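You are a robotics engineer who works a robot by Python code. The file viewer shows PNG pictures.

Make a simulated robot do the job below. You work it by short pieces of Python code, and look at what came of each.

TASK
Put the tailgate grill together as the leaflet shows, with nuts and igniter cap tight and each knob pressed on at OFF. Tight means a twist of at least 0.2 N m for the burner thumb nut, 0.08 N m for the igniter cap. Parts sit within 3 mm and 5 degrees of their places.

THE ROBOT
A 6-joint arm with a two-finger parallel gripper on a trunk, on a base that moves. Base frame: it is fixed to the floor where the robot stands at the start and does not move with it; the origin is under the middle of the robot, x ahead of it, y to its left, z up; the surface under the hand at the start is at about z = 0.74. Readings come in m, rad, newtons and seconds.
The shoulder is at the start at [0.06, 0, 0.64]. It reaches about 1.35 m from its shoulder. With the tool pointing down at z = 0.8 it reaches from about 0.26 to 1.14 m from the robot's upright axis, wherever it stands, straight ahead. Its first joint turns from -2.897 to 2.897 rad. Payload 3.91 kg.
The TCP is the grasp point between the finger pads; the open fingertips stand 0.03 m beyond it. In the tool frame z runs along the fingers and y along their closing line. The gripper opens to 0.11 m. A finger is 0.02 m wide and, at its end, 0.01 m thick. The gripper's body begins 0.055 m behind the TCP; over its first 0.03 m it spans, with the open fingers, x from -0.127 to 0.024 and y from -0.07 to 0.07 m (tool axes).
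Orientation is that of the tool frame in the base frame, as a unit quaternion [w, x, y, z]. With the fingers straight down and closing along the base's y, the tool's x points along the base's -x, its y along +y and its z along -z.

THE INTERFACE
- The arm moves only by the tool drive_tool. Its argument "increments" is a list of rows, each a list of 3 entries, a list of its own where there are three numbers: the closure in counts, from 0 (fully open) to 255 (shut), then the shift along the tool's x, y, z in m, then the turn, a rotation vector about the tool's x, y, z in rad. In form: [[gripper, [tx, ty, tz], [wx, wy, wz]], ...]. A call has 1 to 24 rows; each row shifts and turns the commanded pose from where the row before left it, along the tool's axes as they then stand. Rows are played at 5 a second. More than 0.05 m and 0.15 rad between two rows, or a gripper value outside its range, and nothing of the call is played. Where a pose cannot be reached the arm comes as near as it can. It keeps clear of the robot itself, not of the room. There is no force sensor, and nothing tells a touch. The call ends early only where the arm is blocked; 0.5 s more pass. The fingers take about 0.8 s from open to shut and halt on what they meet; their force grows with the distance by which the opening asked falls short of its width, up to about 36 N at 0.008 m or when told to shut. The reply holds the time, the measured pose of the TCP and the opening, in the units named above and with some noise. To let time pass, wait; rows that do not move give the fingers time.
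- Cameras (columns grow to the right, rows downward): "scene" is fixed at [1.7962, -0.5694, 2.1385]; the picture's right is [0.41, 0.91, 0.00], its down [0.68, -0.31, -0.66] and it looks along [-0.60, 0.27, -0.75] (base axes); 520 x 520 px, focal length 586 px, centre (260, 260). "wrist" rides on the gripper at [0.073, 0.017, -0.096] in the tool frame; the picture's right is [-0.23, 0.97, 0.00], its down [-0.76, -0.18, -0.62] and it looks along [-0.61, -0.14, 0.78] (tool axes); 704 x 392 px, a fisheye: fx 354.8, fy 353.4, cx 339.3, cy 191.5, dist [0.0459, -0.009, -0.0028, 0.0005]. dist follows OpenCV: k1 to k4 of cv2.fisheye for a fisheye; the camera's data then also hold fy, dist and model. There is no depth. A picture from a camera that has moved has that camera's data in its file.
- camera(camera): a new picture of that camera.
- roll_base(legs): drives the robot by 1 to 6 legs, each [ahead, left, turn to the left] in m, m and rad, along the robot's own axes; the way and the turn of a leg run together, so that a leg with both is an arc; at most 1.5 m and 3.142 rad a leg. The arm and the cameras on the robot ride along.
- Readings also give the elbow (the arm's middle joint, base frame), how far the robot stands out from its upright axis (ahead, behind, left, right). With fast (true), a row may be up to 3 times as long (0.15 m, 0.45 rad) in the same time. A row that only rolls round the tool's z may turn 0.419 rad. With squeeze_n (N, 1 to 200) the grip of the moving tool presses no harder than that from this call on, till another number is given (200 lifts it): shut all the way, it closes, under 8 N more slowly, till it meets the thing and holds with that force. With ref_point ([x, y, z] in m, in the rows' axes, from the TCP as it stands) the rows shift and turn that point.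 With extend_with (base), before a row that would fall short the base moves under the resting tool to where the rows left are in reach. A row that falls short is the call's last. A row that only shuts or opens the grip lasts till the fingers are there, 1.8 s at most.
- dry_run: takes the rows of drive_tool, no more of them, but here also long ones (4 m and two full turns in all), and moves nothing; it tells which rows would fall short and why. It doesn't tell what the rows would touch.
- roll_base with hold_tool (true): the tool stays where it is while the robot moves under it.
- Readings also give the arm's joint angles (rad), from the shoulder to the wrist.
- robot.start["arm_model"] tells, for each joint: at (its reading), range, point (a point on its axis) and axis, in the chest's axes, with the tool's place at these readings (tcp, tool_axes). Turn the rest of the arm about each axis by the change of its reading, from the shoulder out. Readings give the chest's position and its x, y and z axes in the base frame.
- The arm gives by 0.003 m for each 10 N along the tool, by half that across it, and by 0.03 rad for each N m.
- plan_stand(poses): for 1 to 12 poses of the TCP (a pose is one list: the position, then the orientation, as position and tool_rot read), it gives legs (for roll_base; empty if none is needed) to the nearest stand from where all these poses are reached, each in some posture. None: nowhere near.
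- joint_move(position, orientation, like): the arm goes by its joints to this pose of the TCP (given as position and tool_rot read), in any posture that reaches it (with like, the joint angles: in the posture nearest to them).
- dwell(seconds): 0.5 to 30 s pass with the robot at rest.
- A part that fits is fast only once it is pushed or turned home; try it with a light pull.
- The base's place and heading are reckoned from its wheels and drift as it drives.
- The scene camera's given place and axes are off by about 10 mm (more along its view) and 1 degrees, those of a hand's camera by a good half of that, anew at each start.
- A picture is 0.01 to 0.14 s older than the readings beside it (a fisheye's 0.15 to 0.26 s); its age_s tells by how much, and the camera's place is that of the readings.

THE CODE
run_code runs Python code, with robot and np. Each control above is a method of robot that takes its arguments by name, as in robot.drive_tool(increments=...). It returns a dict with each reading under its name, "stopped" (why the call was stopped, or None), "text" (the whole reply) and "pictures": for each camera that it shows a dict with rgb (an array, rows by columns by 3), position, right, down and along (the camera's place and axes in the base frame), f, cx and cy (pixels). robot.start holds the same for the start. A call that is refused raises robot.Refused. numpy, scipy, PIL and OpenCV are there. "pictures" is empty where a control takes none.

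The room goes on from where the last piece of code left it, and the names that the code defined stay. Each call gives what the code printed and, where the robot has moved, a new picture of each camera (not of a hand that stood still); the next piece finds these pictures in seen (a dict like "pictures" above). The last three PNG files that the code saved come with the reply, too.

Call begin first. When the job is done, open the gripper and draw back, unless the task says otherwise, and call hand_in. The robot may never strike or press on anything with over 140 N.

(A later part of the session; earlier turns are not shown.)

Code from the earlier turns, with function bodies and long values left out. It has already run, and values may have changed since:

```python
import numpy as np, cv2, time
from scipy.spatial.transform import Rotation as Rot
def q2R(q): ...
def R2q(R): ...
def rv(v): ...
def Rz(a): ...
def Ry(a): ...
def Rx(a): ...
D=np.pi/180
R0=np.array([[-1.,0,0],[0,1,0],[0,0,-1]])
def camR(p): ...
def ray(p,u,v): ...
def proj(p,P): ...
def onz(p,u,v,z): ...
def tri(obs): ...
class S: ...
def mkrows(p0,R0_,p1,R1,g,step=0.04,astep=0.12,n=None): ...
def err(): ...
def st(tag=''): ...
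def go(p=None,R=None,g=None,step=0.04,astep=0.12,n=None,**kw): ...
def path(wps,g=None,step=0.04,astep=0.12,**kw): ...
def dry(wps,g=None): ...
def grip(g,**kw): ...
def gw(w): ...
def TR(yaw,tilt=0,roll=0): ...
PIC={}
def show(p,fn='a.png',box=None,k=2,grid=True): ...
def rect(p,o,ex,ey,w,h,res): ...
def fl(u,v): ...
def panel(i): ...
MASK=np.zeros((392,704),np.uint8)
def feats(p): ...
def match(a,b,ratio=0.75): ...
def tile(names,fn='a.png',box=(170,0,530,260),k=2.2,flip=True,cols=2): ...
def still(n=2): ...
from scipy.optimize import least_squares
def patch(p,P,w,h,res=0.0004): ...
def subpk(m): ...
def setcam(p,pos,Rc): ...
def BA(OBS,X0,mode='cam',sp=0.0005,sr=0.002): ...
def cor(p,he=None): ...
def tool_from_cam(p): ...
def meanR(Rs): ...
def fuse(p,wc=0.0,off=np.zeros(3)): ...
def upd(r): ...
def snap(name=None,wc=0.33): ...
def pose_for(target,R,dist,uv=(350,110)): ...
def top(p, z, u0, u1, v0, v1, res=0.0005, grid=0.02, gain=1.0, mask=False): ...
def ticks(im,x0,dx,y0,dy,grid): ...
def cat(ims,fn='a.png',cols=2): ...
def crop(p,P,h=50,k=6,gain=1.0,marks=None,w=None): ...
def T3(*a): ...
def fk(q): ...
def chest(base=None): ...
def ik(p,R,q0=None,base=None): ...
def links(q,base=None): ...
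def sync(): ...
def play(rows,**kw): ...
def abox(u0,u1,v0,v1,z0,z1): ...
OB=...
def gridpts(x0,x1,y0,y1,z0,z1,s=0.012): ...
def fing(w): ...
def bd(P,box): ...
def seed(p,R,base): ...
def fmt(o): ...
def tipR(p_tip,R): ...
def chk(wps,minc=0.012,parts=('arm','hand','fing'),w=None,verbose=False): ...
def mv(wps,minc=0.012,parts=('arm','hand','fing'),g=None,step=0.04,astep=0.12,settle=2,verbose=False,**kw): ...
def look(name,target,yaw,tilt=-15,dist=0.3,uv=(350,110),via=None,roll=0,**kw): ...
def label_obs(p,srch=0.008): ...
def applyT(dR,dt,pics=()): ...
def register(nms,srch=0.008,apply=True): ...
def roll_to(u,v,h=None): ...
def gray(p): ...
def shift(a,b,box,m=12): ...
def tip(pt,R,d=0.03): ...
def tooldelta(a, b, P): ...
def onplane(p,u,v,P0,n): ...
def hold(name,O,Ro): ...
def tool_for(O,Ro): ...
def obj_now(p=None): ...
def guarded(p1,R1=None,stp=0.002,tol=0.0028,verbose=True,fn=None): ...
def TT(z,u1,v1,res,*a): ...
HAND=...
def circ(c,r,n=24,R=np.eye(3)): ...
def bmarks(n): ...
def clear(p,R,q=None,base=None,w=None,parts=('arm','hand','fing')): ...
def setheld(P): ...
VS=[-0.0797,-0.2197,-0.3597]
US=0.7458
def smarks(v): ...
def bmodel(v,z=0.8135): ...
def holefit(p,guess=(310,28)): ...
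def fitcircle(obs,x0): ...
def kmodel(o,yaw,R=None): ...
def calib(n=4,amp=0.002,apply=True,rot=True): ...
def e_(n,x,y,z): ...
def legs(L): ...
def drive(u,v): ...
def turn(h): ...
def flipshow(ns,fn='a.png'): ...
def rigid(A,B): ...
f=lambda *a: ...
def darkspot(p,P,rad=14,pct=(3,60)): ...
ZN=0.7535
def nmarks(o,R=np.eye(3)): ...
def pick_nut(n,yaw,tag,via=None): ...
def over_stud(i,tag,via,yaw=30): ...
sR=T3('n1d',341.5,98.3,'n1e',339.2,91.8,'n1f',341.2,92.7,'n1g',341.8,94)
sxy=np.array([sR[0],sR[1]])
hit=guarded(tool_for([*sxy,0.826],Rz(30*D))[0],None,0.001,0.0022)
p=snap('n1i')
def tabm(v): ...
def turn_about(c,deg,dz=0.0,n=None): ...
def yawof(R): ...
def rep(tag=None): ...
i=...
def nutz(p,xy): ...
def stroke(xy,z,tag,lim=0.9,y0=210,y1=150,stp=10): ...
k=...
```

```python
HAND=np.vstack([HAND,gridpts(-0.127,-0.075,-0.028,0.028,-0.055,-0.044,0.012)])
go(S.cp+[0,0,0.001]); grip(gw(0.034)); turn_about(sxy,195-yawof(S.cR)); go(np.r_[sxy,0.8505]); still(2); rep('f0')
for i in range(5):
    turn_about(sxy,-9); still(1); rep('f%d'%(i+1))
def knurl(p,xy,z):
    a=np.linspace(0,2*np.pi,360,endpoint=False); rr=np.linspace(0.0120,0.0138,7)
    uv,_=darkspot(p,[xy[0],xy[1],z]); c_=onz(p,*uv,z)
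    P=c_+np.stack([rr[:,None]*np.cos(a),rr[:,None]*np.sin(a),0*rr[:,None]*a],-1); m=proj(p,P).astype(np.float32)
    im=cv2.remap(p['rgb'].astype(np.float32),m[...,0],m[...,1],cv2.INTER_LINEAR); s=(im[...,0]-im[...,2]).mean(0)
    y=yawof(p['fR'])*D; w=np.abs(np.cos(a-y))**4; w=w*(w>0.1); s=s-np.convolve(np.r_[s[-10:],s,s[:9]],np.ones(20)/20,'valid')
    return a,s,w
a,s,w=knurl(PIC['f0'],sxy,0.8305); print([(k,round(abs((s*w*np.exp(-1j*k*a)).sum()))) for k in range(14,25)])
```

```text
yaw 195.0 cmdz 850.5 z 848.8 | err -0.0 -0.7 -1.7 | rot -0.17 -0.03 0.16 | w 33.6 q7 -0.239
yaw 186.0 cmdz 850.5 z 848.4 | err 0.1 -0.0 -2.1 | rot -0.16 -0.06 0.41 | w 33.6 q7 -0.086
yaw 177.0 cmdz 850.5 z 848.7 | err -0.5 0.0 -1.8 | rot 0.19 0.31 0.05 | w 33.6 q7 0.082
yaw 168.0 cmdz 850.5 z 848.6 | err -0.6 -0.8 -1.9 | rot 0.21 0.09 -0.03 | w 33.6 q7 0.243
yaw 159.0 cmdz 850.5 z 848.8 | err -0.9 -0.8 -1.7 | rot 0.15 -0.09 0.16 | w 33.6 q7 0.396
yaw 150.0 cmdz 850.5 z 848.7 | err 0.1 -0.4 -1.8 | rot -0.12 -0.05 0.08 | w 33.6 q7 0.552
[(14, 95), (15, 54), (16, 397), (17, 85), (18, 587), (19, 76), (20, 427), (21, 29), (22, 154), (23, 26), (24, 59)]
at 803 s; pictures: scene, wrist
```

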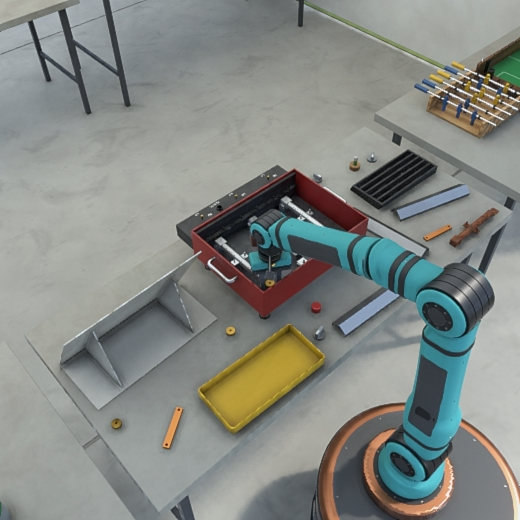

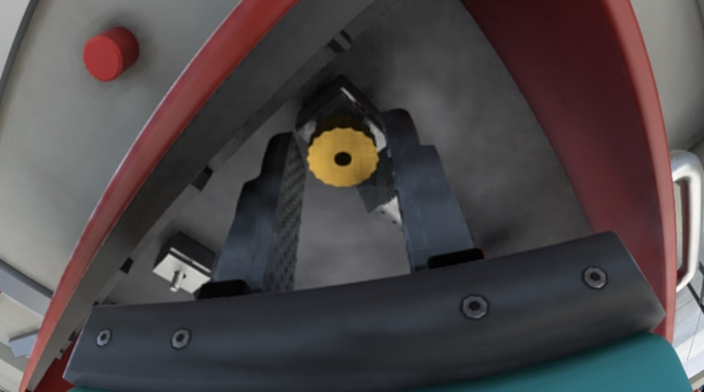

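```python
def phase(p,xy,z=0.830):
    a,s,w=knurl(p,xy,z); return float(np.round((np.degrees(np.angle((s*w*np.exp(1j*18*a)).sum()))/18)%20,1))
def stroke(xy,z,tag,lim=1.0,y0=195,y1=150,stp=9,dzs=0.0):
    grip(gw(0.034))
    if abs(yawof(S.cR)-y0)>0.5: turn_about(xy,y0-yawof(S.cR),0,n=6)
    go(np.r_[xy,z]); still(1); p=snap(tag+'o'); nz=nutz(p,xy); z0=S.mp[2]; ph=[phase(p,xy)]
    grip(255); y=y0; lag=[]; w0_=S.w
    while y>y1+0.1:
        turn_about(xy,-stp,dzs); y-=stp; still(1); p=snap(tag+'e'); a=Rot.from_matrix(S.mR@S.cR.T).as_rotvec()/D; e=(S.mp-S.cp)*1000
        lag.append(round(float(a[2]),2)); ph.append(phase(p,xy))
        if lag[-1]>lim or np.linalg.norm(e)>4.5 or np.hypot(a[0],a[1])>0.8: break
    dph=[round((ph[i]-ph[i+1]+6)%20-6,1) for i in range(len(ph)-1)]
    print('top %.1f tcp %.1f | lag'%(nz[0]*1000,z0*1000),lag,'turned',dph,'err',np.round(e,1),np.round(a[:2],1),'w %.1f'%(S.w*1000))
    return lag[-1]>lim or np.linalg.norm(e)>4.5 or np.hypot(a[0],a[1])>0.8
go(S.cp+[0,0,0.0015]); calib(4,0.0015)
for k in range(6):
    if stroke(sxy,0.8502,'s%d'%k): break
```

```text
calib mm [-0.37  0.13 -2.17] deg [-0.07 -0.01  0.07]
top 831.8 tcp 850.7 | lag [0.05, 0.36, 0.03, 0.04, 0.14] turned [9.6, 8.6, 9.4, 8.8, 8.9] err [ 0.  -0.6  0.1] [-0.1  0.2] w 24.3
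top 831.3 tcp 849.6 | lag [0.1, 0.21, 0.2, 0.03, 0.24] turned [9.2, 9.0, 9.1, 9.1, 8.6] err [-0.1  1.1  0.1] [0.  0.2] w 24.3
top 831.5 tcp 850.2 | lag [0.29, 0.11, 0.28, 0.28, -0.15] turned [8.8, 9.2, 9.1, 9.2, 9.4] err [0.6 0.3 0.2] [-0.1 -0.1] w 24.3
top 830.3 tcp 850.2 | lag [0.03, 0.13, 0.22, 0.24, -0.06] turned [9.7, 8.8, 8.9, 9.0, 9.4] err [ 0.2 -0.   0.1] [0.1 0. ] w 24.5
top 831.5 tcp 850.8 | lag [0.43, 0.39, 0.05, 0.39, 0.13] turned [9.2, 8.9, 9.4, 8.4, 9.3] err [-0.4  0.8 -0.6] [-0.1  0.3] w 24.3
top 830.3 tcp 850.6 | lag [-0.17, 0.09, 0.3, 0.06, 0.25] turned [9.1, 8.9, 8.9, 9.6, 9.0] err [1.  0.4 0.9] [-0.2 -0.2] w 24.3
at 863 s; pictures: scene, wrist
```

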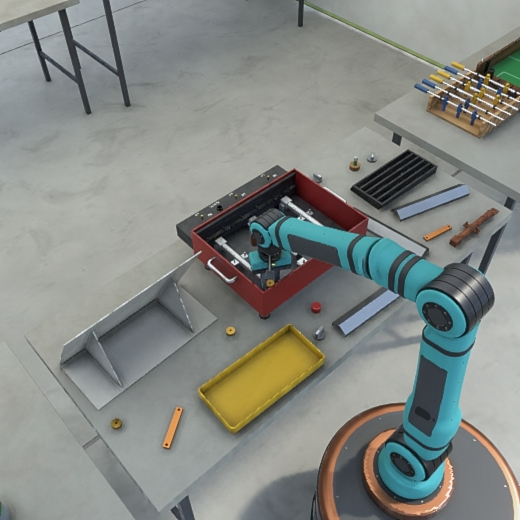

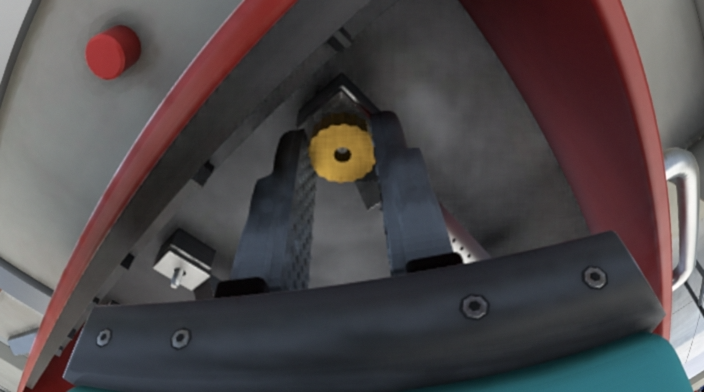

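```python
t0=time.time()
for k in range(10):
    if stroke(sxy,0.8502,'s%d'%k,dzs=-0.00003): break
print(k,time.time()-t0)
cat([crop('s%do'%j,(340,150),h=40,k=4,gain=1.3) for j in range(k+1)],'a.png',5)
```

```text
top 831.1 tcp 849.6 | lag [0.26, -0.02, 0.26, 0.01, 0.28] turned [9.2, 9.1, 8.6, 9.4, 8.7] err [-0.3 -0.6 -0.7] [-0.1  0.3] w 24.3
top 831.8 tcp 849.3 | lag [0.43, 0.17, -0.08, 0.16, 0.34] turned [8.8, 9.3, 9.4, 8.8, 9.1] err [ 0.1 -0.4 -0.1] [-0.2 -0. ] w 24.3
top 831.4 tcp 849.7 | lag [0.34, 0.07, 0.37, 0.09, 0.17] turned [9.2, 9.4, 8.7, 9.7, 8.8] err [0.2 0.6 0.1] [-0.1  0.3] w 23.9
top 830.9 tcp 849.5 | lag [0.15, 0.36, 0.01, 0.2, 0.07] turned [8.0, 8.9, 9.7, 9.1, 9.4] err [-0.7  0.1  0.2] [-0.4 -0.1] w 24.3
top 830.7 tcp 850.7 | lag [0.02, 0.23, 0.33, -0.09, 0.43] turned [8.8, 8.9, 8.9, 9.3, 8.8] err [0.4 0.4 1.2] [-0.2  0.1] w 24.2
top 830.5 tcp 851.4 | lag [0.28, 0.11, 0.31, 0.13, 0.06] turned [9.0, 9.4, 9.4, 9.3, 9.5] err [0.1 0.6 1.1] [-0.2 -0.2] w 24.0
top 829.7 tcp 850.1 | lag [-0.12, 0.16, 0.13, 0.3, -0.03] turned [9.5, 8.9, 9.7, 9.3, 9.3] err [0.1 0.2 0.2] [-0.2  0.1] w 24.0
top 829.9 tcp 850.0 | lag [0.01, 0.33, -0.06, 0.29, 0.0] turned [11.8, 9.1, 9.8, 8.8, 9.3] err [0.1 0.3 0.6] [0.1 0.3] w 23.2
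top 829.6 tcp 850.5 | lag [-0.02, 0.25, 0.15, 0.34, 0.12] turned [9.6, 9.0, 9.2, 8.7, 9.7] err [-0.   0.9 -0. ] [-0.4  0.3] w 22.6
top 830.8 tcp 850.7 | lag [0.19, 0.1, 0.17, 0.09, 0.22] turned [9.0, 9.0, 9.1, 9.1, 8.8] err [0.5 0.2 1. ] [-0.2  0.2] w 23.2
9 212.4818639755249
at 956 s; pictures: scene, wrist, a.png
```

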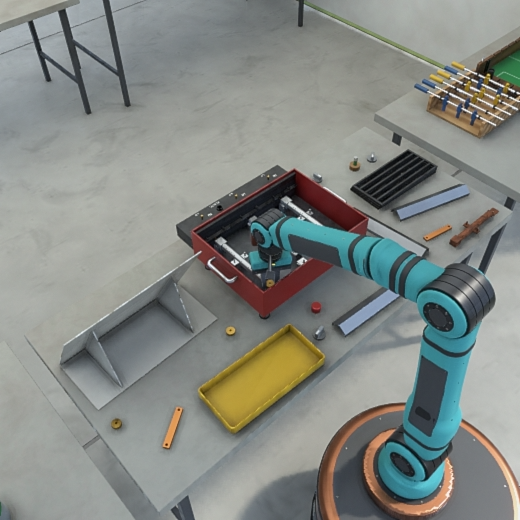

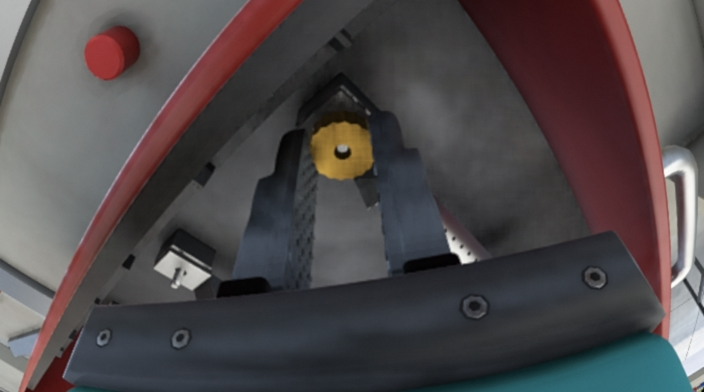

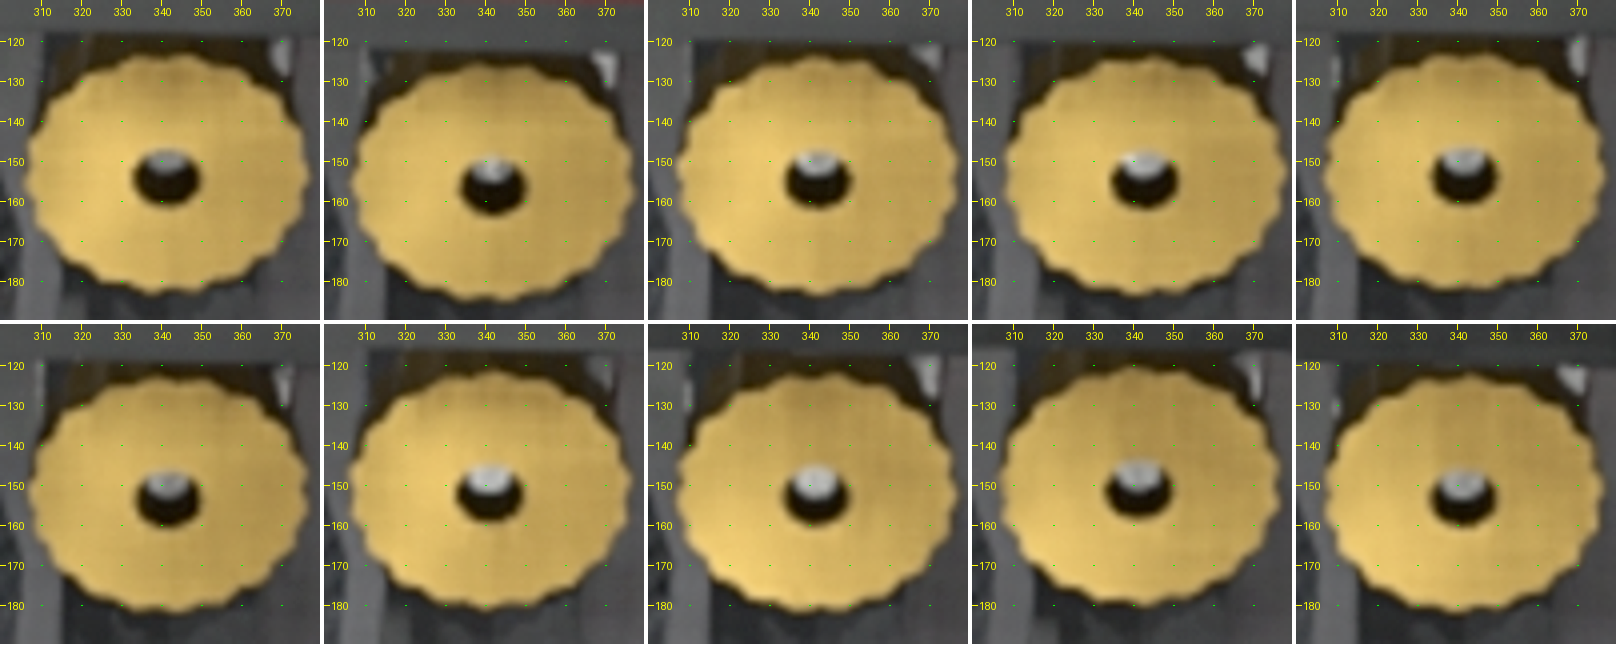

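```python
def phase(p,xy,z=0.828):
    # knurl phase, with the centre taken from the nut's outline
    rgb=p['rgb'].astype(np.float32); a=np.linspace(0,2*np.pi,360,endpoint=False); rr=np.linspace(0.0120,0.0138,7)
    uv=proj(p,[xy[0],xy[1],z]); x0,y0=int(uv[0])-12,int(uv[1])-12; t=rgb[y0:y0+25,x0:x0+25]; ch=t[...,0]-t[...,2]
    m=(ch<np.percentile(ch,80)*0.5); yy,xx=np.nonzero(m); c_=onz(p,xx.mean()+x0,yy.mean()+y0,z); p['nutuv']=(xx.mean()+x0,yy.mean()+y0)
    P=c_+np.stack([rr[:,None]*np.cos(a),rr[:,None]*np.sin(a),0*rr[:,None]*a],-1); m=proj(p,P).astype(np.float32)
    im=cv2.remap(rgb,m[...,0],m[...,1],cv2.INTER_LINEAR); s=(im[...,0]-im[...,2]).mean(0)
    y=yawof(p['fR'])*D; w=np.abs(np.cos(a-y))**4; w=w*(w>0.1); s=s-np.convolve(np.r_[s[-10:],s,s[:9]],np.ones(20)/20,'valid')
    return float(np.round((np.degrees(np.angle((s*w*np.exp(1j*18*a)).sum()))/18)%20,1))
def nutz(p,xy):
    phase(p,xy); d=ray(p,*p['nutuv']); o=p['position']; t=((xy-o[:2])@d[:2])/(d[:2]@d[:2]); P=o+d*t
    return P[2],(P[:2]-xy)*1000
for k in range(10):
    if stroke(sxy,0.8497,'s%d'%k,dzs=-0.00003): break
print(k)
cat([crop('s%do'%j,(340,150),h=40,k=4,gain=1.3) for j in range(k+1)],'a.png',5)
```

```text
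top 828.2 tcp 851.4 | lag [0.24, -0.08, 0.15, 0.23, -0.01] turned [8.7, 9.3, 8.8, 9.0, 9.1] err [-0.4 -0.3  2.4] [-0.3  0.4] w 23.1
top 829.6 tcp 851.6 | lag [0.07, 0.22, -0.12, 0.14, -0.03] turned [8.9, 9.0, 9.5, 8.4, 9.4] err [-0.   0.6  0.9] [-0.6  0.3] w 23.2
top 828.3 tcp 851.0 | lag [0.36, 0.04, 0.38, 0.07, 0.39] turned [8.5, 9.7, 8.7, 9.1, 8.8] err [-0.1 -1.2  1.4] [-0.4 -0.1] w 23.1
top 827.8 tcp 851.3 | lag [0.18, 0.16, -0.08, 0.13, 0.21] turned [8.9, 8.8, 9.4, 9.0, 8.7] err [0.1 0.6 1. ] [-0.4  0.3] w 23.0
top 828.0 tcp 851.5 | lag [0.13, -0.03, 0.25, -0.08, 0.21] turned [9.2, 9.0, 8.6, 9.6, 8.8] err [0.8 0.3 2.1] [-0.3  0.3] w 22.9
top 828.4 tcp 851.8 | lag [0.27, -0.06, 0.11, 0.04, 0.3] turned [9.1, 9.1, 8.9, 9.1, 8.8] err [0.5 0.3 1.8] [-0.6  0.1] w 22.9
top 827.0 tcp 851.6 | lag [0.4, 0.09, 0.08, 0.17, 0.19] turned [8.5, 9.3, 9.1, 8.8, 9.0] err [0.1 0.8 2. ] [-0.4  0.2] w 23.0
top 827.5 tcp 851.1 | lag [0.18, 0.32, -0.02, 0.12, 0.03] turned [8.4, 8.7, 9.5, 9.0, 9.1] err [ 0.5 -0.1  1.9] [-0.4  0.1] w 23.0
top 826.4 tcp 851.5 | lag [0.05, 0.2, 0.11, 0.18, 0.1] turned [9.3, 8.7, 9.1, 9.1, 9.1] err [ 0.4 -0.1  1.8] [-0.4  0.4] w 22.8
top 826.0 tcp 852.0 | lag [0.16, 0.29, -0.06, -0.0, 0.22] turned [9.0, 9.0, 9.4, 8.8, 8.8] err [0.2 0.8 2.9] [-0.3  0.3] w 23.3
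9
at 1048 s; pictures: scene, wrist, a.png
```

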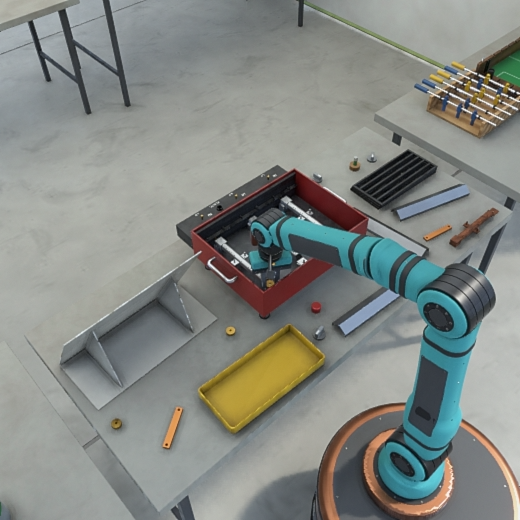

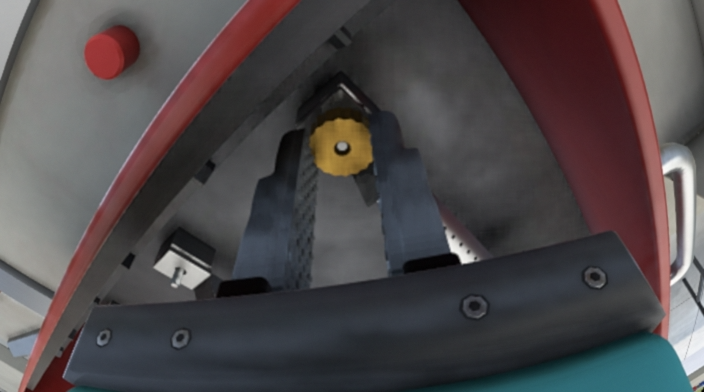

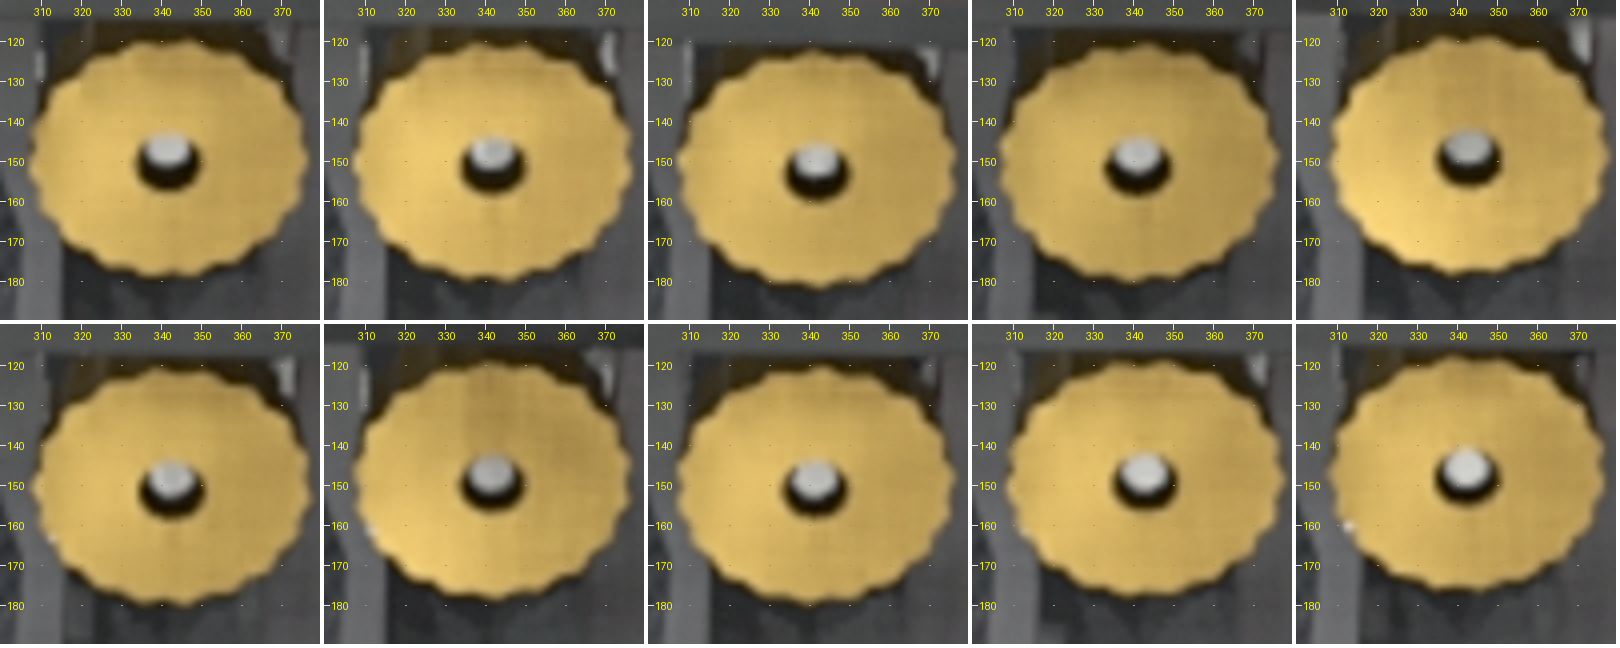

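```python
def play(rows,**kw):
    # quantise the rows, carrying the remainder, so that the tracked command stays exact
    pi,Ri=S.cp.copy(),S.cR.copy(); pq,Rq=S.cp.copy(),S.cR.copy(); out=[]
    for g,t,w in rows:
        pi=pi+Ri@np.array(t); Ri=Ri@rv(w)
        tq=np.round(Rq.T@(pi-pq),4); wq=np.round(Rot.from_matrix(Rq.T@Ri).as_rotvec(),3)
        if not np.any(t) and not np.any(w): tq=np.zeros(3); wq=np.zeros(3)
        out.append([g,[float(x) for x in tq],[float(x) for x in wq]]); pq=pq+Rq@tq; Rq=Rq@rv(wq)
    for i in range(0,len(out),24):
        ch=out[i:i+24]
        r=upd(robot.drive_tool(increments=ch,**kw))
        for g,t,w in ch:
            S.cp=S.cp+S.cR@np.array(t); S.cR=S.cR@rv(w); S.g=g
        if r['stopped'] or 'short' in r['text'] or 'block' in r['text']:
            print('STOPPED',r['stopped'],r['text']); sync(); raise RuntimeError('stopped')
    return r
grip(gw(0.034)); go(None,TR(yawof(S.cR),0)); calib(6,0.0015); calib(4,0.0015)
for k in range(8):
    if stroke(sxy,0.8495,'s%d'%k): break
print(k)
cat([crop('s%do'%j,(340,150),h=40,k=4,gain=1.3) for j in range(k+1)],'a.png',5)
```

```text
calib mm [0.04 0.06 2.39] deg [-0.31  0.32  0.17]
calib mm [ 0.04 -0.23  0.11] deg [-0.32  0.33  0.18]
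top 827.2 tcp 849.3 | lag [-0.14, -0.17, -0.05, 0.09, -0.23] turned [8.9, 9.2, 8.8, 8.6, 9.3] err [ 0.3 -0.2 -0.3] [-0.2  0.2] w 23.1
top 827.5 tcp 848.7 | lag [0.29, -0.1, -0.15, -0.18, -0.1] turned [8.5, 9.4, 8.9, 9.2, 8.8] err [-0.1 -0.  -0.5] [-0.3 -0.1] w 23.1
top 828.1 tcp 849.7 | lag [0.13, 0.12, 0.1, 0.02, 0.3] turned [8.7, 8.9, 9.1, 9.3, 8.7] err [-1.1  0.2  0.1] [-0.5 -0. ] w 23.1
top 827.7 tcp 849.8 | lag [0.34, 0.13, 0.45, 0.31, 0.23] turned [8.5, 9.2, 8.5, 8.9, 9.3] err [-0.   0.3  0. ] [-0.3 -0.2] w 22.9
top 827.0 tcp 848.8 | lag [0.29, 0.7, 0.36, 0.61, 0.4] turned [8.7, 8.6, 9.1, 8.5, 8.8] err [ 0.3 -0.1 -0.4] [-0.5 -0.2] w 23.5
top 828.1 tcp 848.9 | lag [0.58, 0.59, 0.26, 0.3, 0.5] turned [7.8, 8.3, 9.2, 1.5, 0.8] err [-1.  -0.2 -1. ] [-0.5 -0.2] w 24.9
top 827.5 tcp 849.0 | lag [-0.04, -0.1, 0.3, 0.48, 0.48] turned [0.4, 0.2, 0.7, 0.8, 1.4] err [-0.1  0.1  0.3] [-0.3 -0. ] w 24.6
top 828.7 tcp 849.4 | lag [0.25, 0.05, 0.05, 0.72, 0.46] turned [0.6, -0.1, -0.1, 1.3, 1.3] err [ 1.3 -0.1 -0.8] [-0.5 -0.2] w 24.4
7
at 1131 s; pictures: scene, wrist, a.png
```

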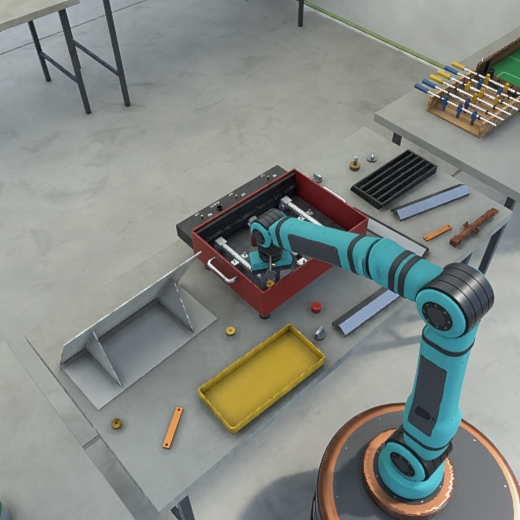

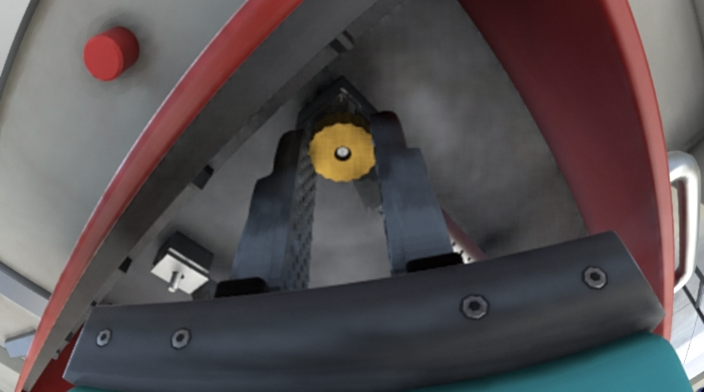

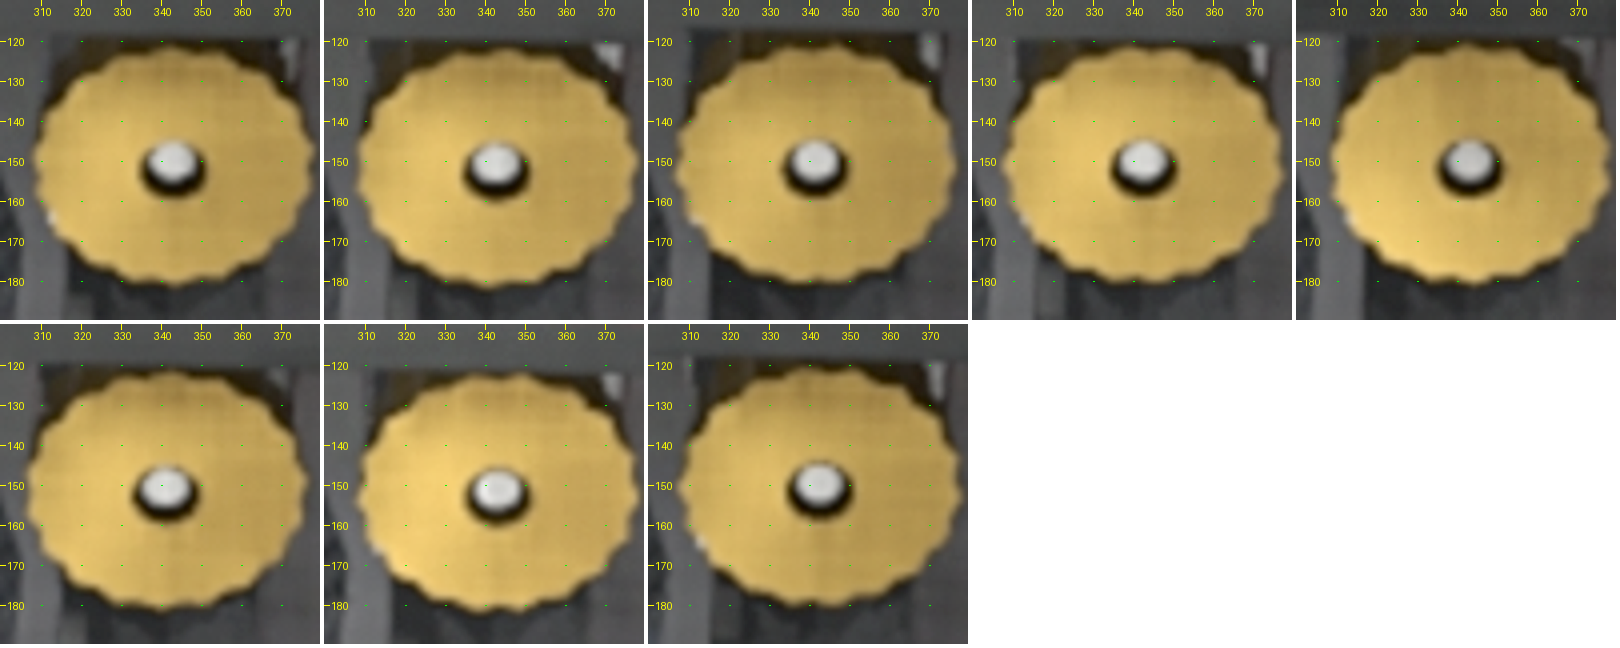

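```python
def img_rot(a,b,depth=0.17):
    # small camera motion between two pictures, from corner tracking outside the hand; returns rotation (deg, work frame), shift (mm)
    ga,gb=[cv2.cvtColor(p['rgb'],cv2.COLOR_RGB2GRAY) for p in (a,b)]
    m=MASK.copy(); m[90:,230:470]=0; m=cv2.erode(m,np.ones((15,15),np.uint8))
    k=cv2.goodFeaturesToTrack(ga,150,0.01,10,mask=m); k2,ok,_=cv2.calcOpticalFlowPyrLK(ga,gb,k,None,winSize=(21,21))
    k=k[ok[:,0]==1,0]; k2=k2[ok[:,0]==1,0]
    P=[]
    for uv in k:
        d=ray(a,*uv); o=a['position']; t=np.arange(0.02,0.6,0.002); Q=o+t[:,None]*d
        hit=np.zeros(len(t),bool)
        for nm in ('wallB','wallF','wallR','wallL','floor','table','panel','bL','bM','bR'): hit|=bd(Q,OB[nm])<0.001
        P.append(Q[hit.argmax()] if hit.any() else o+d*0.8)
    P=np.array(P); c0=a['fp']
    def f(x):
        Q=rv(x[:3]); q=setcam(a,c0+Q@(a['position']-c0)+x[3:],Q@camR(a)); return (proj(q,P)-k2).ravel()
    s=least_squares(f,np.zeros(6),loss='soft_l1',f_scale=0.2,x_scale=[1e-2]*3+[1e-3]*3)
    return np.round(s.x[:3]/D,2),np.round(s.x[3:]*1000,2),round(float(np.median(abs(s.fun))),2)
def windup(xy,deg=-9,back=True):
    y=yawof(S.cR); grip(255); turn_about(xy,deg); a=snap(); qa=S.q[6]; Ra=S.mR; still(3); a2=snap(); qa2=S.q[6]
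    grip(gw(0.034)); still(2); b=snap()
    print('yaw',round(yawof(S.cR)),'q7',qa,qa2,S.q[6],'read',np.round(Rot.from_matrix(S.mR@Ra.T).as_rotvec()/D,2),'img',img_rot(a,b),img_rot(a2,b)[0],'phase',phase(b,xy))
grip(gw(0.034)); turn_about(sxy,40,n=6); still(1)
for i in range(4): windup(sxy)
```

```text
yaw 181 q7 0.002 0.003 0.003 read [ 0.04 -0.14 -0.16] img (array([-0.58,  0.26, -1.49]), array([0.23, 0.77, 0.58]), 0.5) [ 0.08 -0.27  0.05] phase 5.1
yaw 172 q7 0.164 0.164 0.164 read [-0.06 -0.08 -0.02] img (array([ 0.04, -0.09, -0.  ]), array([ 0.16, -0.03,  0.12]), 0.18) [-0.07  0.12  0.02] phase 5.0
yaw 163 q7 0.314 0.316 0.316 read [-0.03 -0.01 -0.1 ] img (array([-0.22,  0.39, -1.24]), array([ 0.5 ,  0.71, -0.46]), 1.94) [ 0.12 -0.03 -0.14] phase 5.1
yaw 154 q7 0.468 0.471 0.48 read [-0.1  -0.05 -0.73] img (array([ 0.08,  0.1 , -0.97]), array([ 0.06,  0.93, -0.07]), 0.35) [ 0.14  0.07 -0.59] phase 3.5
at 1148 s; pictures: scene, wrist
```

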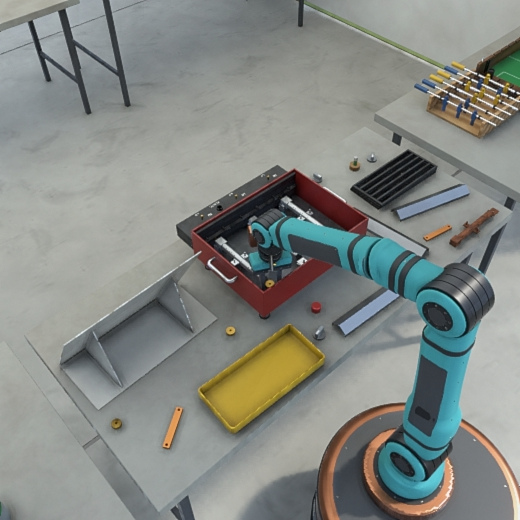

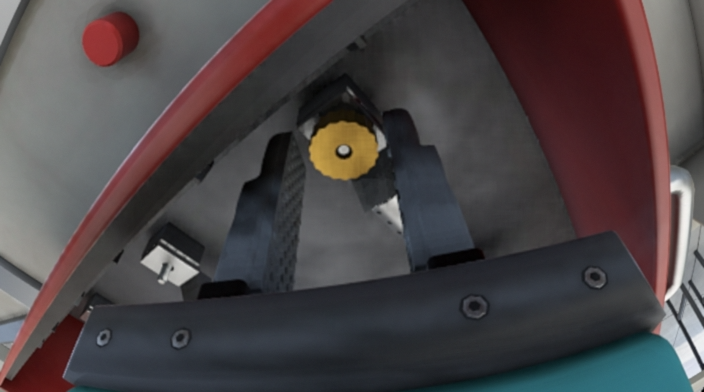

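```python
def peak(xy,y0,n=8,stp=1.0,ph=True,z=None):
    grip(gw(0.034)); turn_about(xy,y0+3-yawof(S.cR),n=4); turn_about(xy,-3); go(np.r_[xy,S.cp[2] if z is None else z]); still(2); a=snap(); ph0=phase(a,xy) if ph else 0
    grip(255); still(2); b=snap(); cum=img_rot(a,b)[0][2]; out=[]; w=[S.w*1000]; a=b; q0=S.q[6]
    for i in range(n):
        turn_about(xy,-stp); still(2); b=snap(); cum+=img_rot(a,b)[0][2]+stp; a=b; out.append(round(float(cum),2)); w.append(round(S.w*1000,1))
    grip(gw(0.034)); still(2); b=snap()
    print('y0',y0,'lag',out,'w',w,'spring',img_rot(a,b)[0][2],'phase',ph0,phase(b,xy) if ph else 0)
for y0 in (192,178,164): peak(sxy,y0,8,1.2)
```

```text
y0 192 lag [0.78, 0.88, 1.01, 1.14, 1.01, 1.13, 1.36, 1.56] w [24.6, 24.6, 24.9, 24.9, 24.9, 25.0, 25.0, 25.0, 25.0] spring -0.34 phase 3.8 19.4
y0 178 lag [-0.07, 0.31, 0.24, 0.1, 0.14, 0.02, 0.14, -0.03] w [24.6, 24.6, 24.6, 24.8, 24.8, 24.7, 24.7, 24.5, 24.3] spring 0.07 phase 19.3 18.3
y0 164 lag [0.37, 0.58, 0.75, 1.32, 1.7, 1.92, 2.33, 2.44] w [24.1, 23.7, 23.6, 23.5, 23.5, 23.2, 23.1, 23.1, 23.1] spring -0.45 phase 18.4 17.9
at 1189 s; pictures: scene, wrist
```

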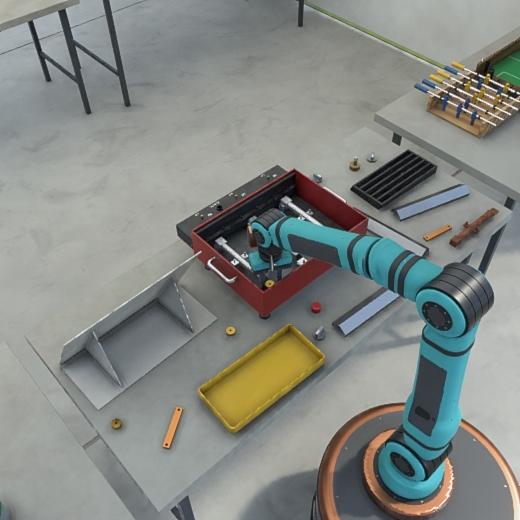

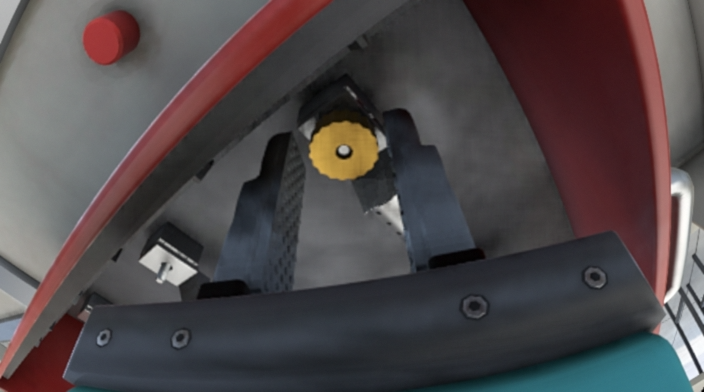

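```python
for k in range(3): stroke(sxy,0.8490,'s%d'%k,stp=7.5)
grip(gw(0.036)); turn_about(sxy,180-yawof(S.cR),n=4); go(S.cp+[0,0,0.10],step=0.02); still(1)
look('n1z',[US,VS[2],0.82],90,15,0.26,verbose=True)
crop('n1z',[US,VS[2],0.82],h=40,k=8,gain=1.3,marks=nmarks(np.r_[sxy,0.8268])).save('a.png')
```

```text
top 826.8 tcp 848.9 | lag [0.78, 0.53, 0.66, 0.23, 0.11, 0.6] turned [1.3, 0.6, 0.5, -0.1, -0.1, 0.8] err [0.7 0.3 0.5] [-0.  -0.2] w 23.2
top 827.2 tcp 848.5 | lag [0.41, 0.79, 0.55, 0.44, 0.11, 0.68] turned [1.1, -0.2, 0.2, -0.2, 0.2, -0.2] err [ 0.5  0.3 -1. ] [-0.3 -0.2] w 23.0
top 827.7 tcp 848.6 | lag [0.95, 0.8, 0.79, 0.56, 0.05, 0.91] turned [0.0, 0.2, -0.2, 0.1, -0.2, 0.4] err [-1.2  0.4 -0.6] [-0.4 -0.1] w 23.0
clear: arm 72(easel) hand 32(easel) fing 13(wallR)
at 1226 s; pictures: scene, wrist, a.png
```

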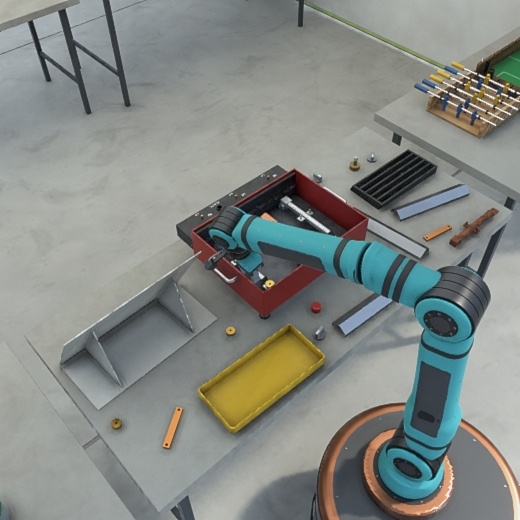

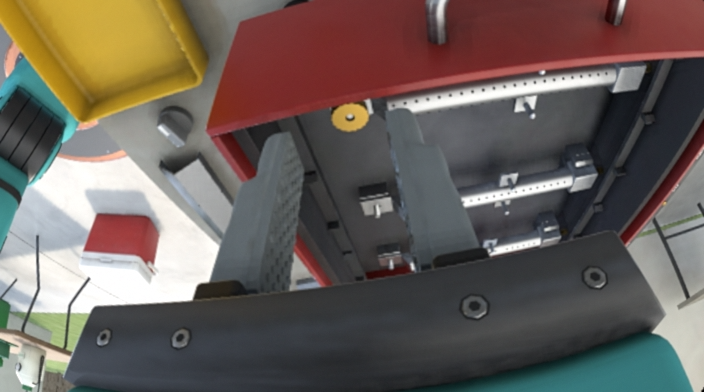

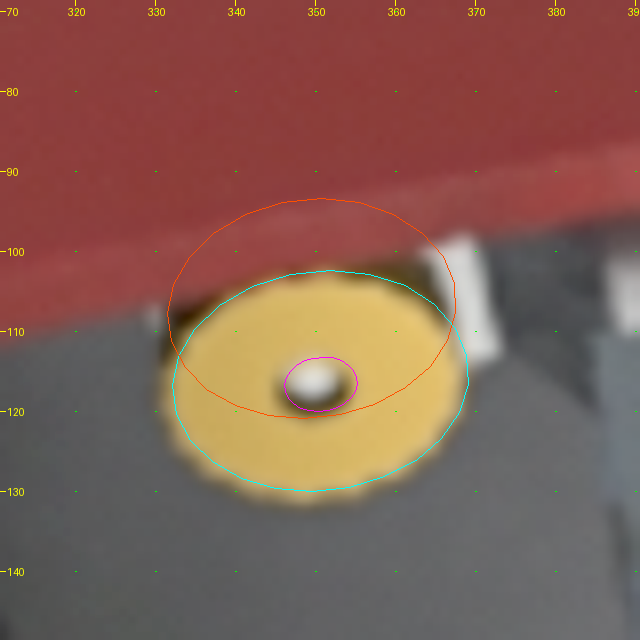

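```python
def pick_nut(n,yaw,tag,via=None,minc=0.012):
    Rg=TR(yaw,0); n=np.array([n[0],n[1],ZN]); grip(gw(0.045))
    mv((via or [])+[([n[0],n[1],0.805],Rg)],verbose=True,minc=minc); calib(); p=snap(tag+'a')
    uv,ar=darkspot(p,n); n2=onz(p,*uv,ZN); print('nut',n2,(n2-n)*1000,ar)
    if np.linalg.norm(n2-n)>0.004: raise RuntimeError('nut off')
    mv([([n2[0],n2[1],0.776],Rg)],minc=0.003,step=0.01,verbose=True); p=snap(tag+'o'); print('before closing',darkspot(p,n2)[0])
    grip(255); still(2); st(); p=snap(tag+'b')
    uv,ar=darkspot(p,n2); n3=onz(p,*uv,ZN); hold(tag+'b',n3,Rz((yaw-180)*D)); S.hR=R0.T@Rz(np.pi); print('in hand',S.ho*1000,uv,ar)
    go(S.cp+[0,0,0.03],step=0.01); still(1); p=snap(tag+'c'); print(darkspot(p,obj_now(p)[0]))
    cat([crop(tag+'a',n2,h=50,k=4,marks=nmarks(n2))]+[crop(tag+x,obj_now(tag+x)[0],h=50,k=4,marks=nmarks(*obj_now(tag+x))) for x in 'bc'],'a.png',3)
pick_nut([0.777,-0.921],100,'n2',via=[([0.85,-0.42,1.0],TR(110,0)),([0.85,-0.85,0.98],TR(100,0)),([0.785,-0.921,0.88],None)])
```

```text
clear: arm 58(easel) hand 51(easel) fing 24(wallR)
calib mm [2.05 0.88 2.73] deg [-0.26 -0.25  0.28]
nut [ 0.7774 -0.9218  0.7535] [ 0.3741 -0.7931  0.    ] 142.0625
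clear: arm 58(easel) hand 35(tabR) fing 6(table)
before closing [344.1734 151.5957]
 p [ 0.7784 -0.9219  0.7748] err mm [ 1.  -0.1 -1.2] deg [-0.16 -0.13  0.32] w 0.0245 t 1239.4
in hand [-0.2627 -0.2236 22.293 ] [341.6285 151.8699] 188.0
(array([341.6909, 151.8602]), np.float64(179.375))
at 1241 s; pictures: scene, wrist, a.png
```

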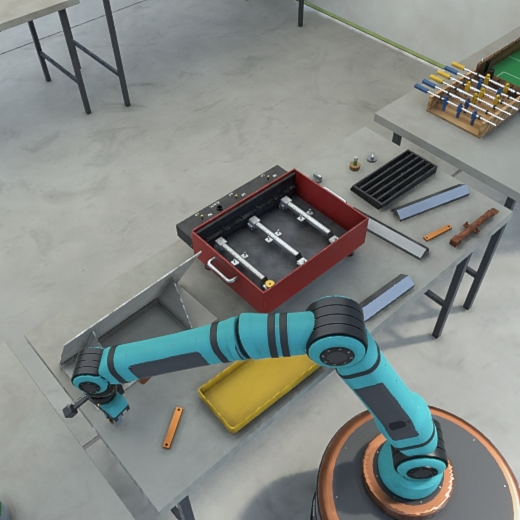

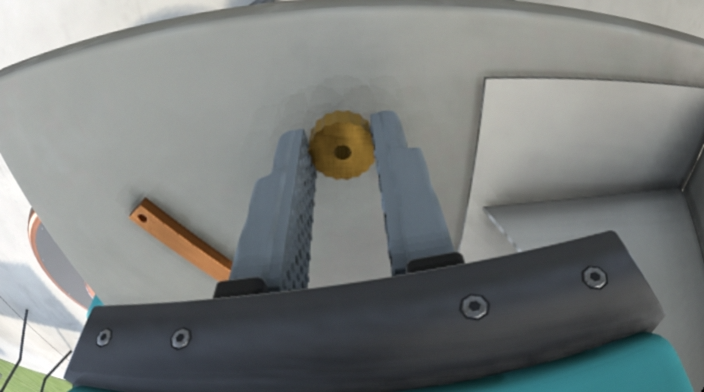

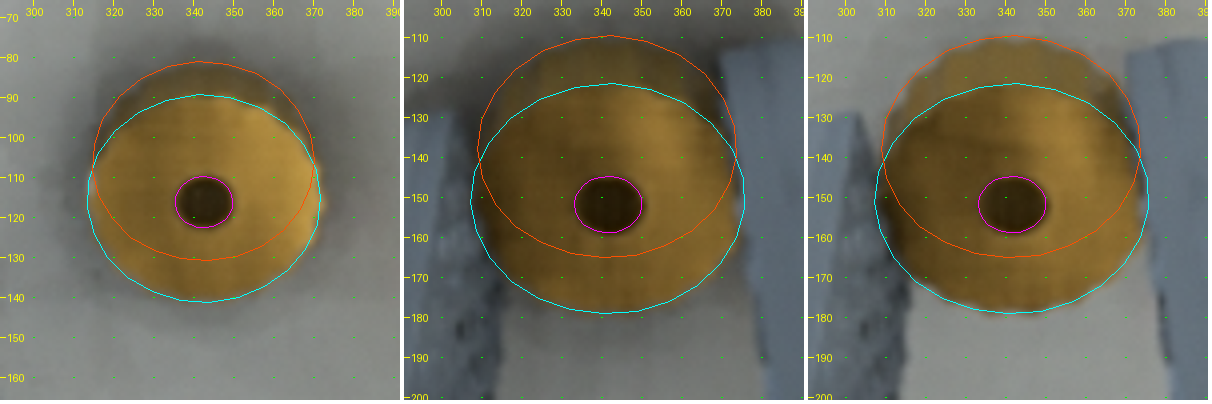

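```python
def stud_views(i,tag,via,yaws=(-150,-90,-30,30)):
    v=VS[i]; c_=[US+0.0005,v]
    mv(via+[tool_for([*c_,0.95],Rz(yaws[0]*D)),tool_for([*c_,0.885],Rz(yaws[0]*D))],minc=0.006,verbose=True); calib(); snap(tag+'0')
    for k,y in enumerate(yaws[1:]):
        mv([tool_for([*c_,0.885],Rz(y*D))],minc=0.006); snap(tag+str(k+1))
    cat([crop(tag+str(k),[*c_,0.8246],h=22,k=8,marks=[circ([*c_,0.8246],0.0022)]) for k in range(4)],'a.png',4)
    print([np.round(proj(PIC[tag+str(k)],[*c_,0.8246]),1) for k in range(4)])
stud_views(1,'m',[([0.80,-0.91,0.9],None),([0.88,-0.8,1.0],None),([0.88,-0.45,1.0],TR(80,0))],(-130,-80,-25,30))
```

```text
clear: arm 67(easel) hand 51(wallB) fing 16(wallB)
calib mm [-0.86 -0.37 -1.9 ] deg [-0.06 -0.    0.34]
[array([341.3,  90.8]), array([341.8,  90.4]), array([338.4,  91.4]), array([338.9,  89.8])]
at 1261 s; pictures: scene, wrist, a.png
```

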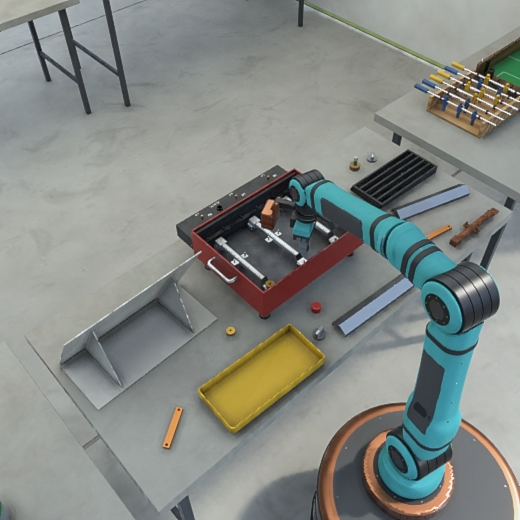

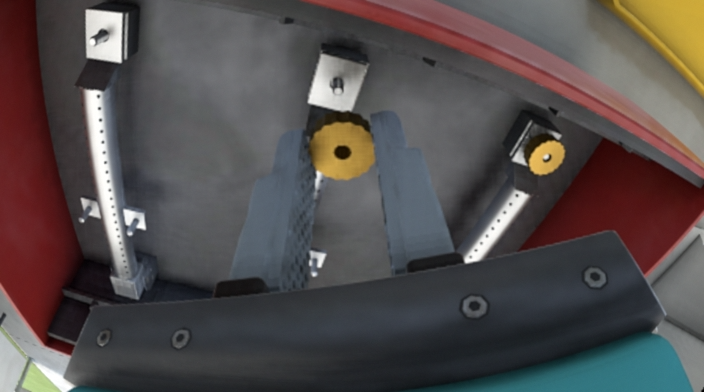

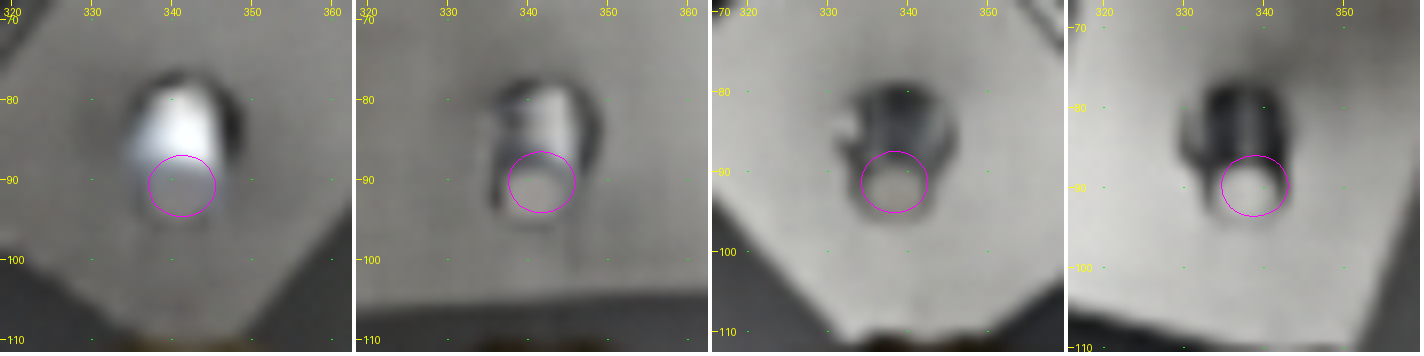

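```python
sM=T3('m0',340.8,92,'m1',340.8,92,'m2',338.3,92.7,'m3',337.7,90.5); sxy=sM[:2].copy()
def set_nut(sxy,y0,y1,tag):
    mv([tool_for([*sxy,0.885],Rz((y0-180)*D)),tool_for([*sxy,0.846],Rz((y0-180)*D))],minc=0.004,verbose=True); calib(6)
    hit=guarded(tool_for([*sxy,0.8275],Rz((y0-180)*D))[0],None,0.001,0.0021,verbose=9); p=snap(tag); zt=obj_now(p)[0][2]; print(hit,obj_now(p)[0])
    if zt>0.8335: raise RuntimeError('nut stands high')
    go(S.cp+[0,0,0.0005])
    for i in range(int(round((y0-y1)/15))):
        turn_about(sxy,-15); still(1); rep(tag+'t')
    go(S.cp+[0,0,0.0012]); grip(gw(0.034)); still(1); p=snap(tag+'r'); print('top',nutz(p,sxy))
    cat([crop(n,(340,140),h=55,k=4,gain=1.4) for n in (tag,tag+'t',tag+'r')],'a.png',3)
set_nut(sxy,210,150,'m4')
```

```text
[ 746.5 -219.5  826.1] [0.8, 0.7, 0.6, 0.9]
clear: arm 63(wallB) hand 23(wallB) fing 8(bM)
calib mm [-0.02 -0.73 -0.52] deg [-0.42 -0.11 -0.25]
cmd 746.8 -219.5 859.5 | err 0.3 -0.5 0.2 | rot -0.07 0.22 0.32 | w 24.5
cmd 746.8 -219.5 858.5 | err -0.2 0.0 -0.1 | rot -0.12 0.24 0.30 | w 24.5
cmd 746.8 -219.5 857.5 | err -0.3 0.1 -0.5 | rot -0.09 0.21 0.31 | w 24.5
cmd 746.8 -219.5 856.5 | err -0.3 0.1 0.6 | rot -0.09 0.21 0.31 | w 24.5
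cmd 746.8 -219.5 855.6 | err 0.2 0.6 0.2 | rot -0.12 0.17 0.34 | w 24.5
cmd 746.9 -219.5 854.6 | err -0.2 0.3 0.3 | rot -0.04 0.21 0.30 | w 24.5
cmd 746.9 -219.5 853.6 | err -0.1 -0.1 0.4 | rot 0.05 0.20 0.30 | w 24.5
cmd 746.9 -219.5 852.7 | err -0.1 -0.1 1.3 | rot 0.05 0.20 0.30 | w 24.5
cmd 746.9 -219.5 851.7 | err -0.1 -0.1 2.3 | rot -0.01 0.26 0.30 | w 24.5
True [ 0.7464 -0.2195  0.831 ]
yaw 195.0 cmdz 852.2 z 853.8 | err -0.3 -0.2 1.6 | rot 0.07 0.17 0.11 | w 24.5 q7 -0.473
yaw 180.0 cmdz 852.2 z 854.5 | err 1.0 0.8 2.3 | rot 0.13 0.10 0.12 | w 24.5 q7 -0.211
yaw 165.0 cmdz 852.2 z 854.1 | err 0.1 0.8 1.8 | rot 0.24 0.07 0.17 | w 24.5 q7 0.049
yaw 150.0 cmdz 852.2 z 853.9 | err 0.1 0.1 1.6 | rot 0.02 -0.03 0.15 | w 24.5 q7 0.312
top (np.float64(0.8318072309544357), array([0.238 , 0.2625]))
at 1289 s; pictures: scene, wrist, a.png
```

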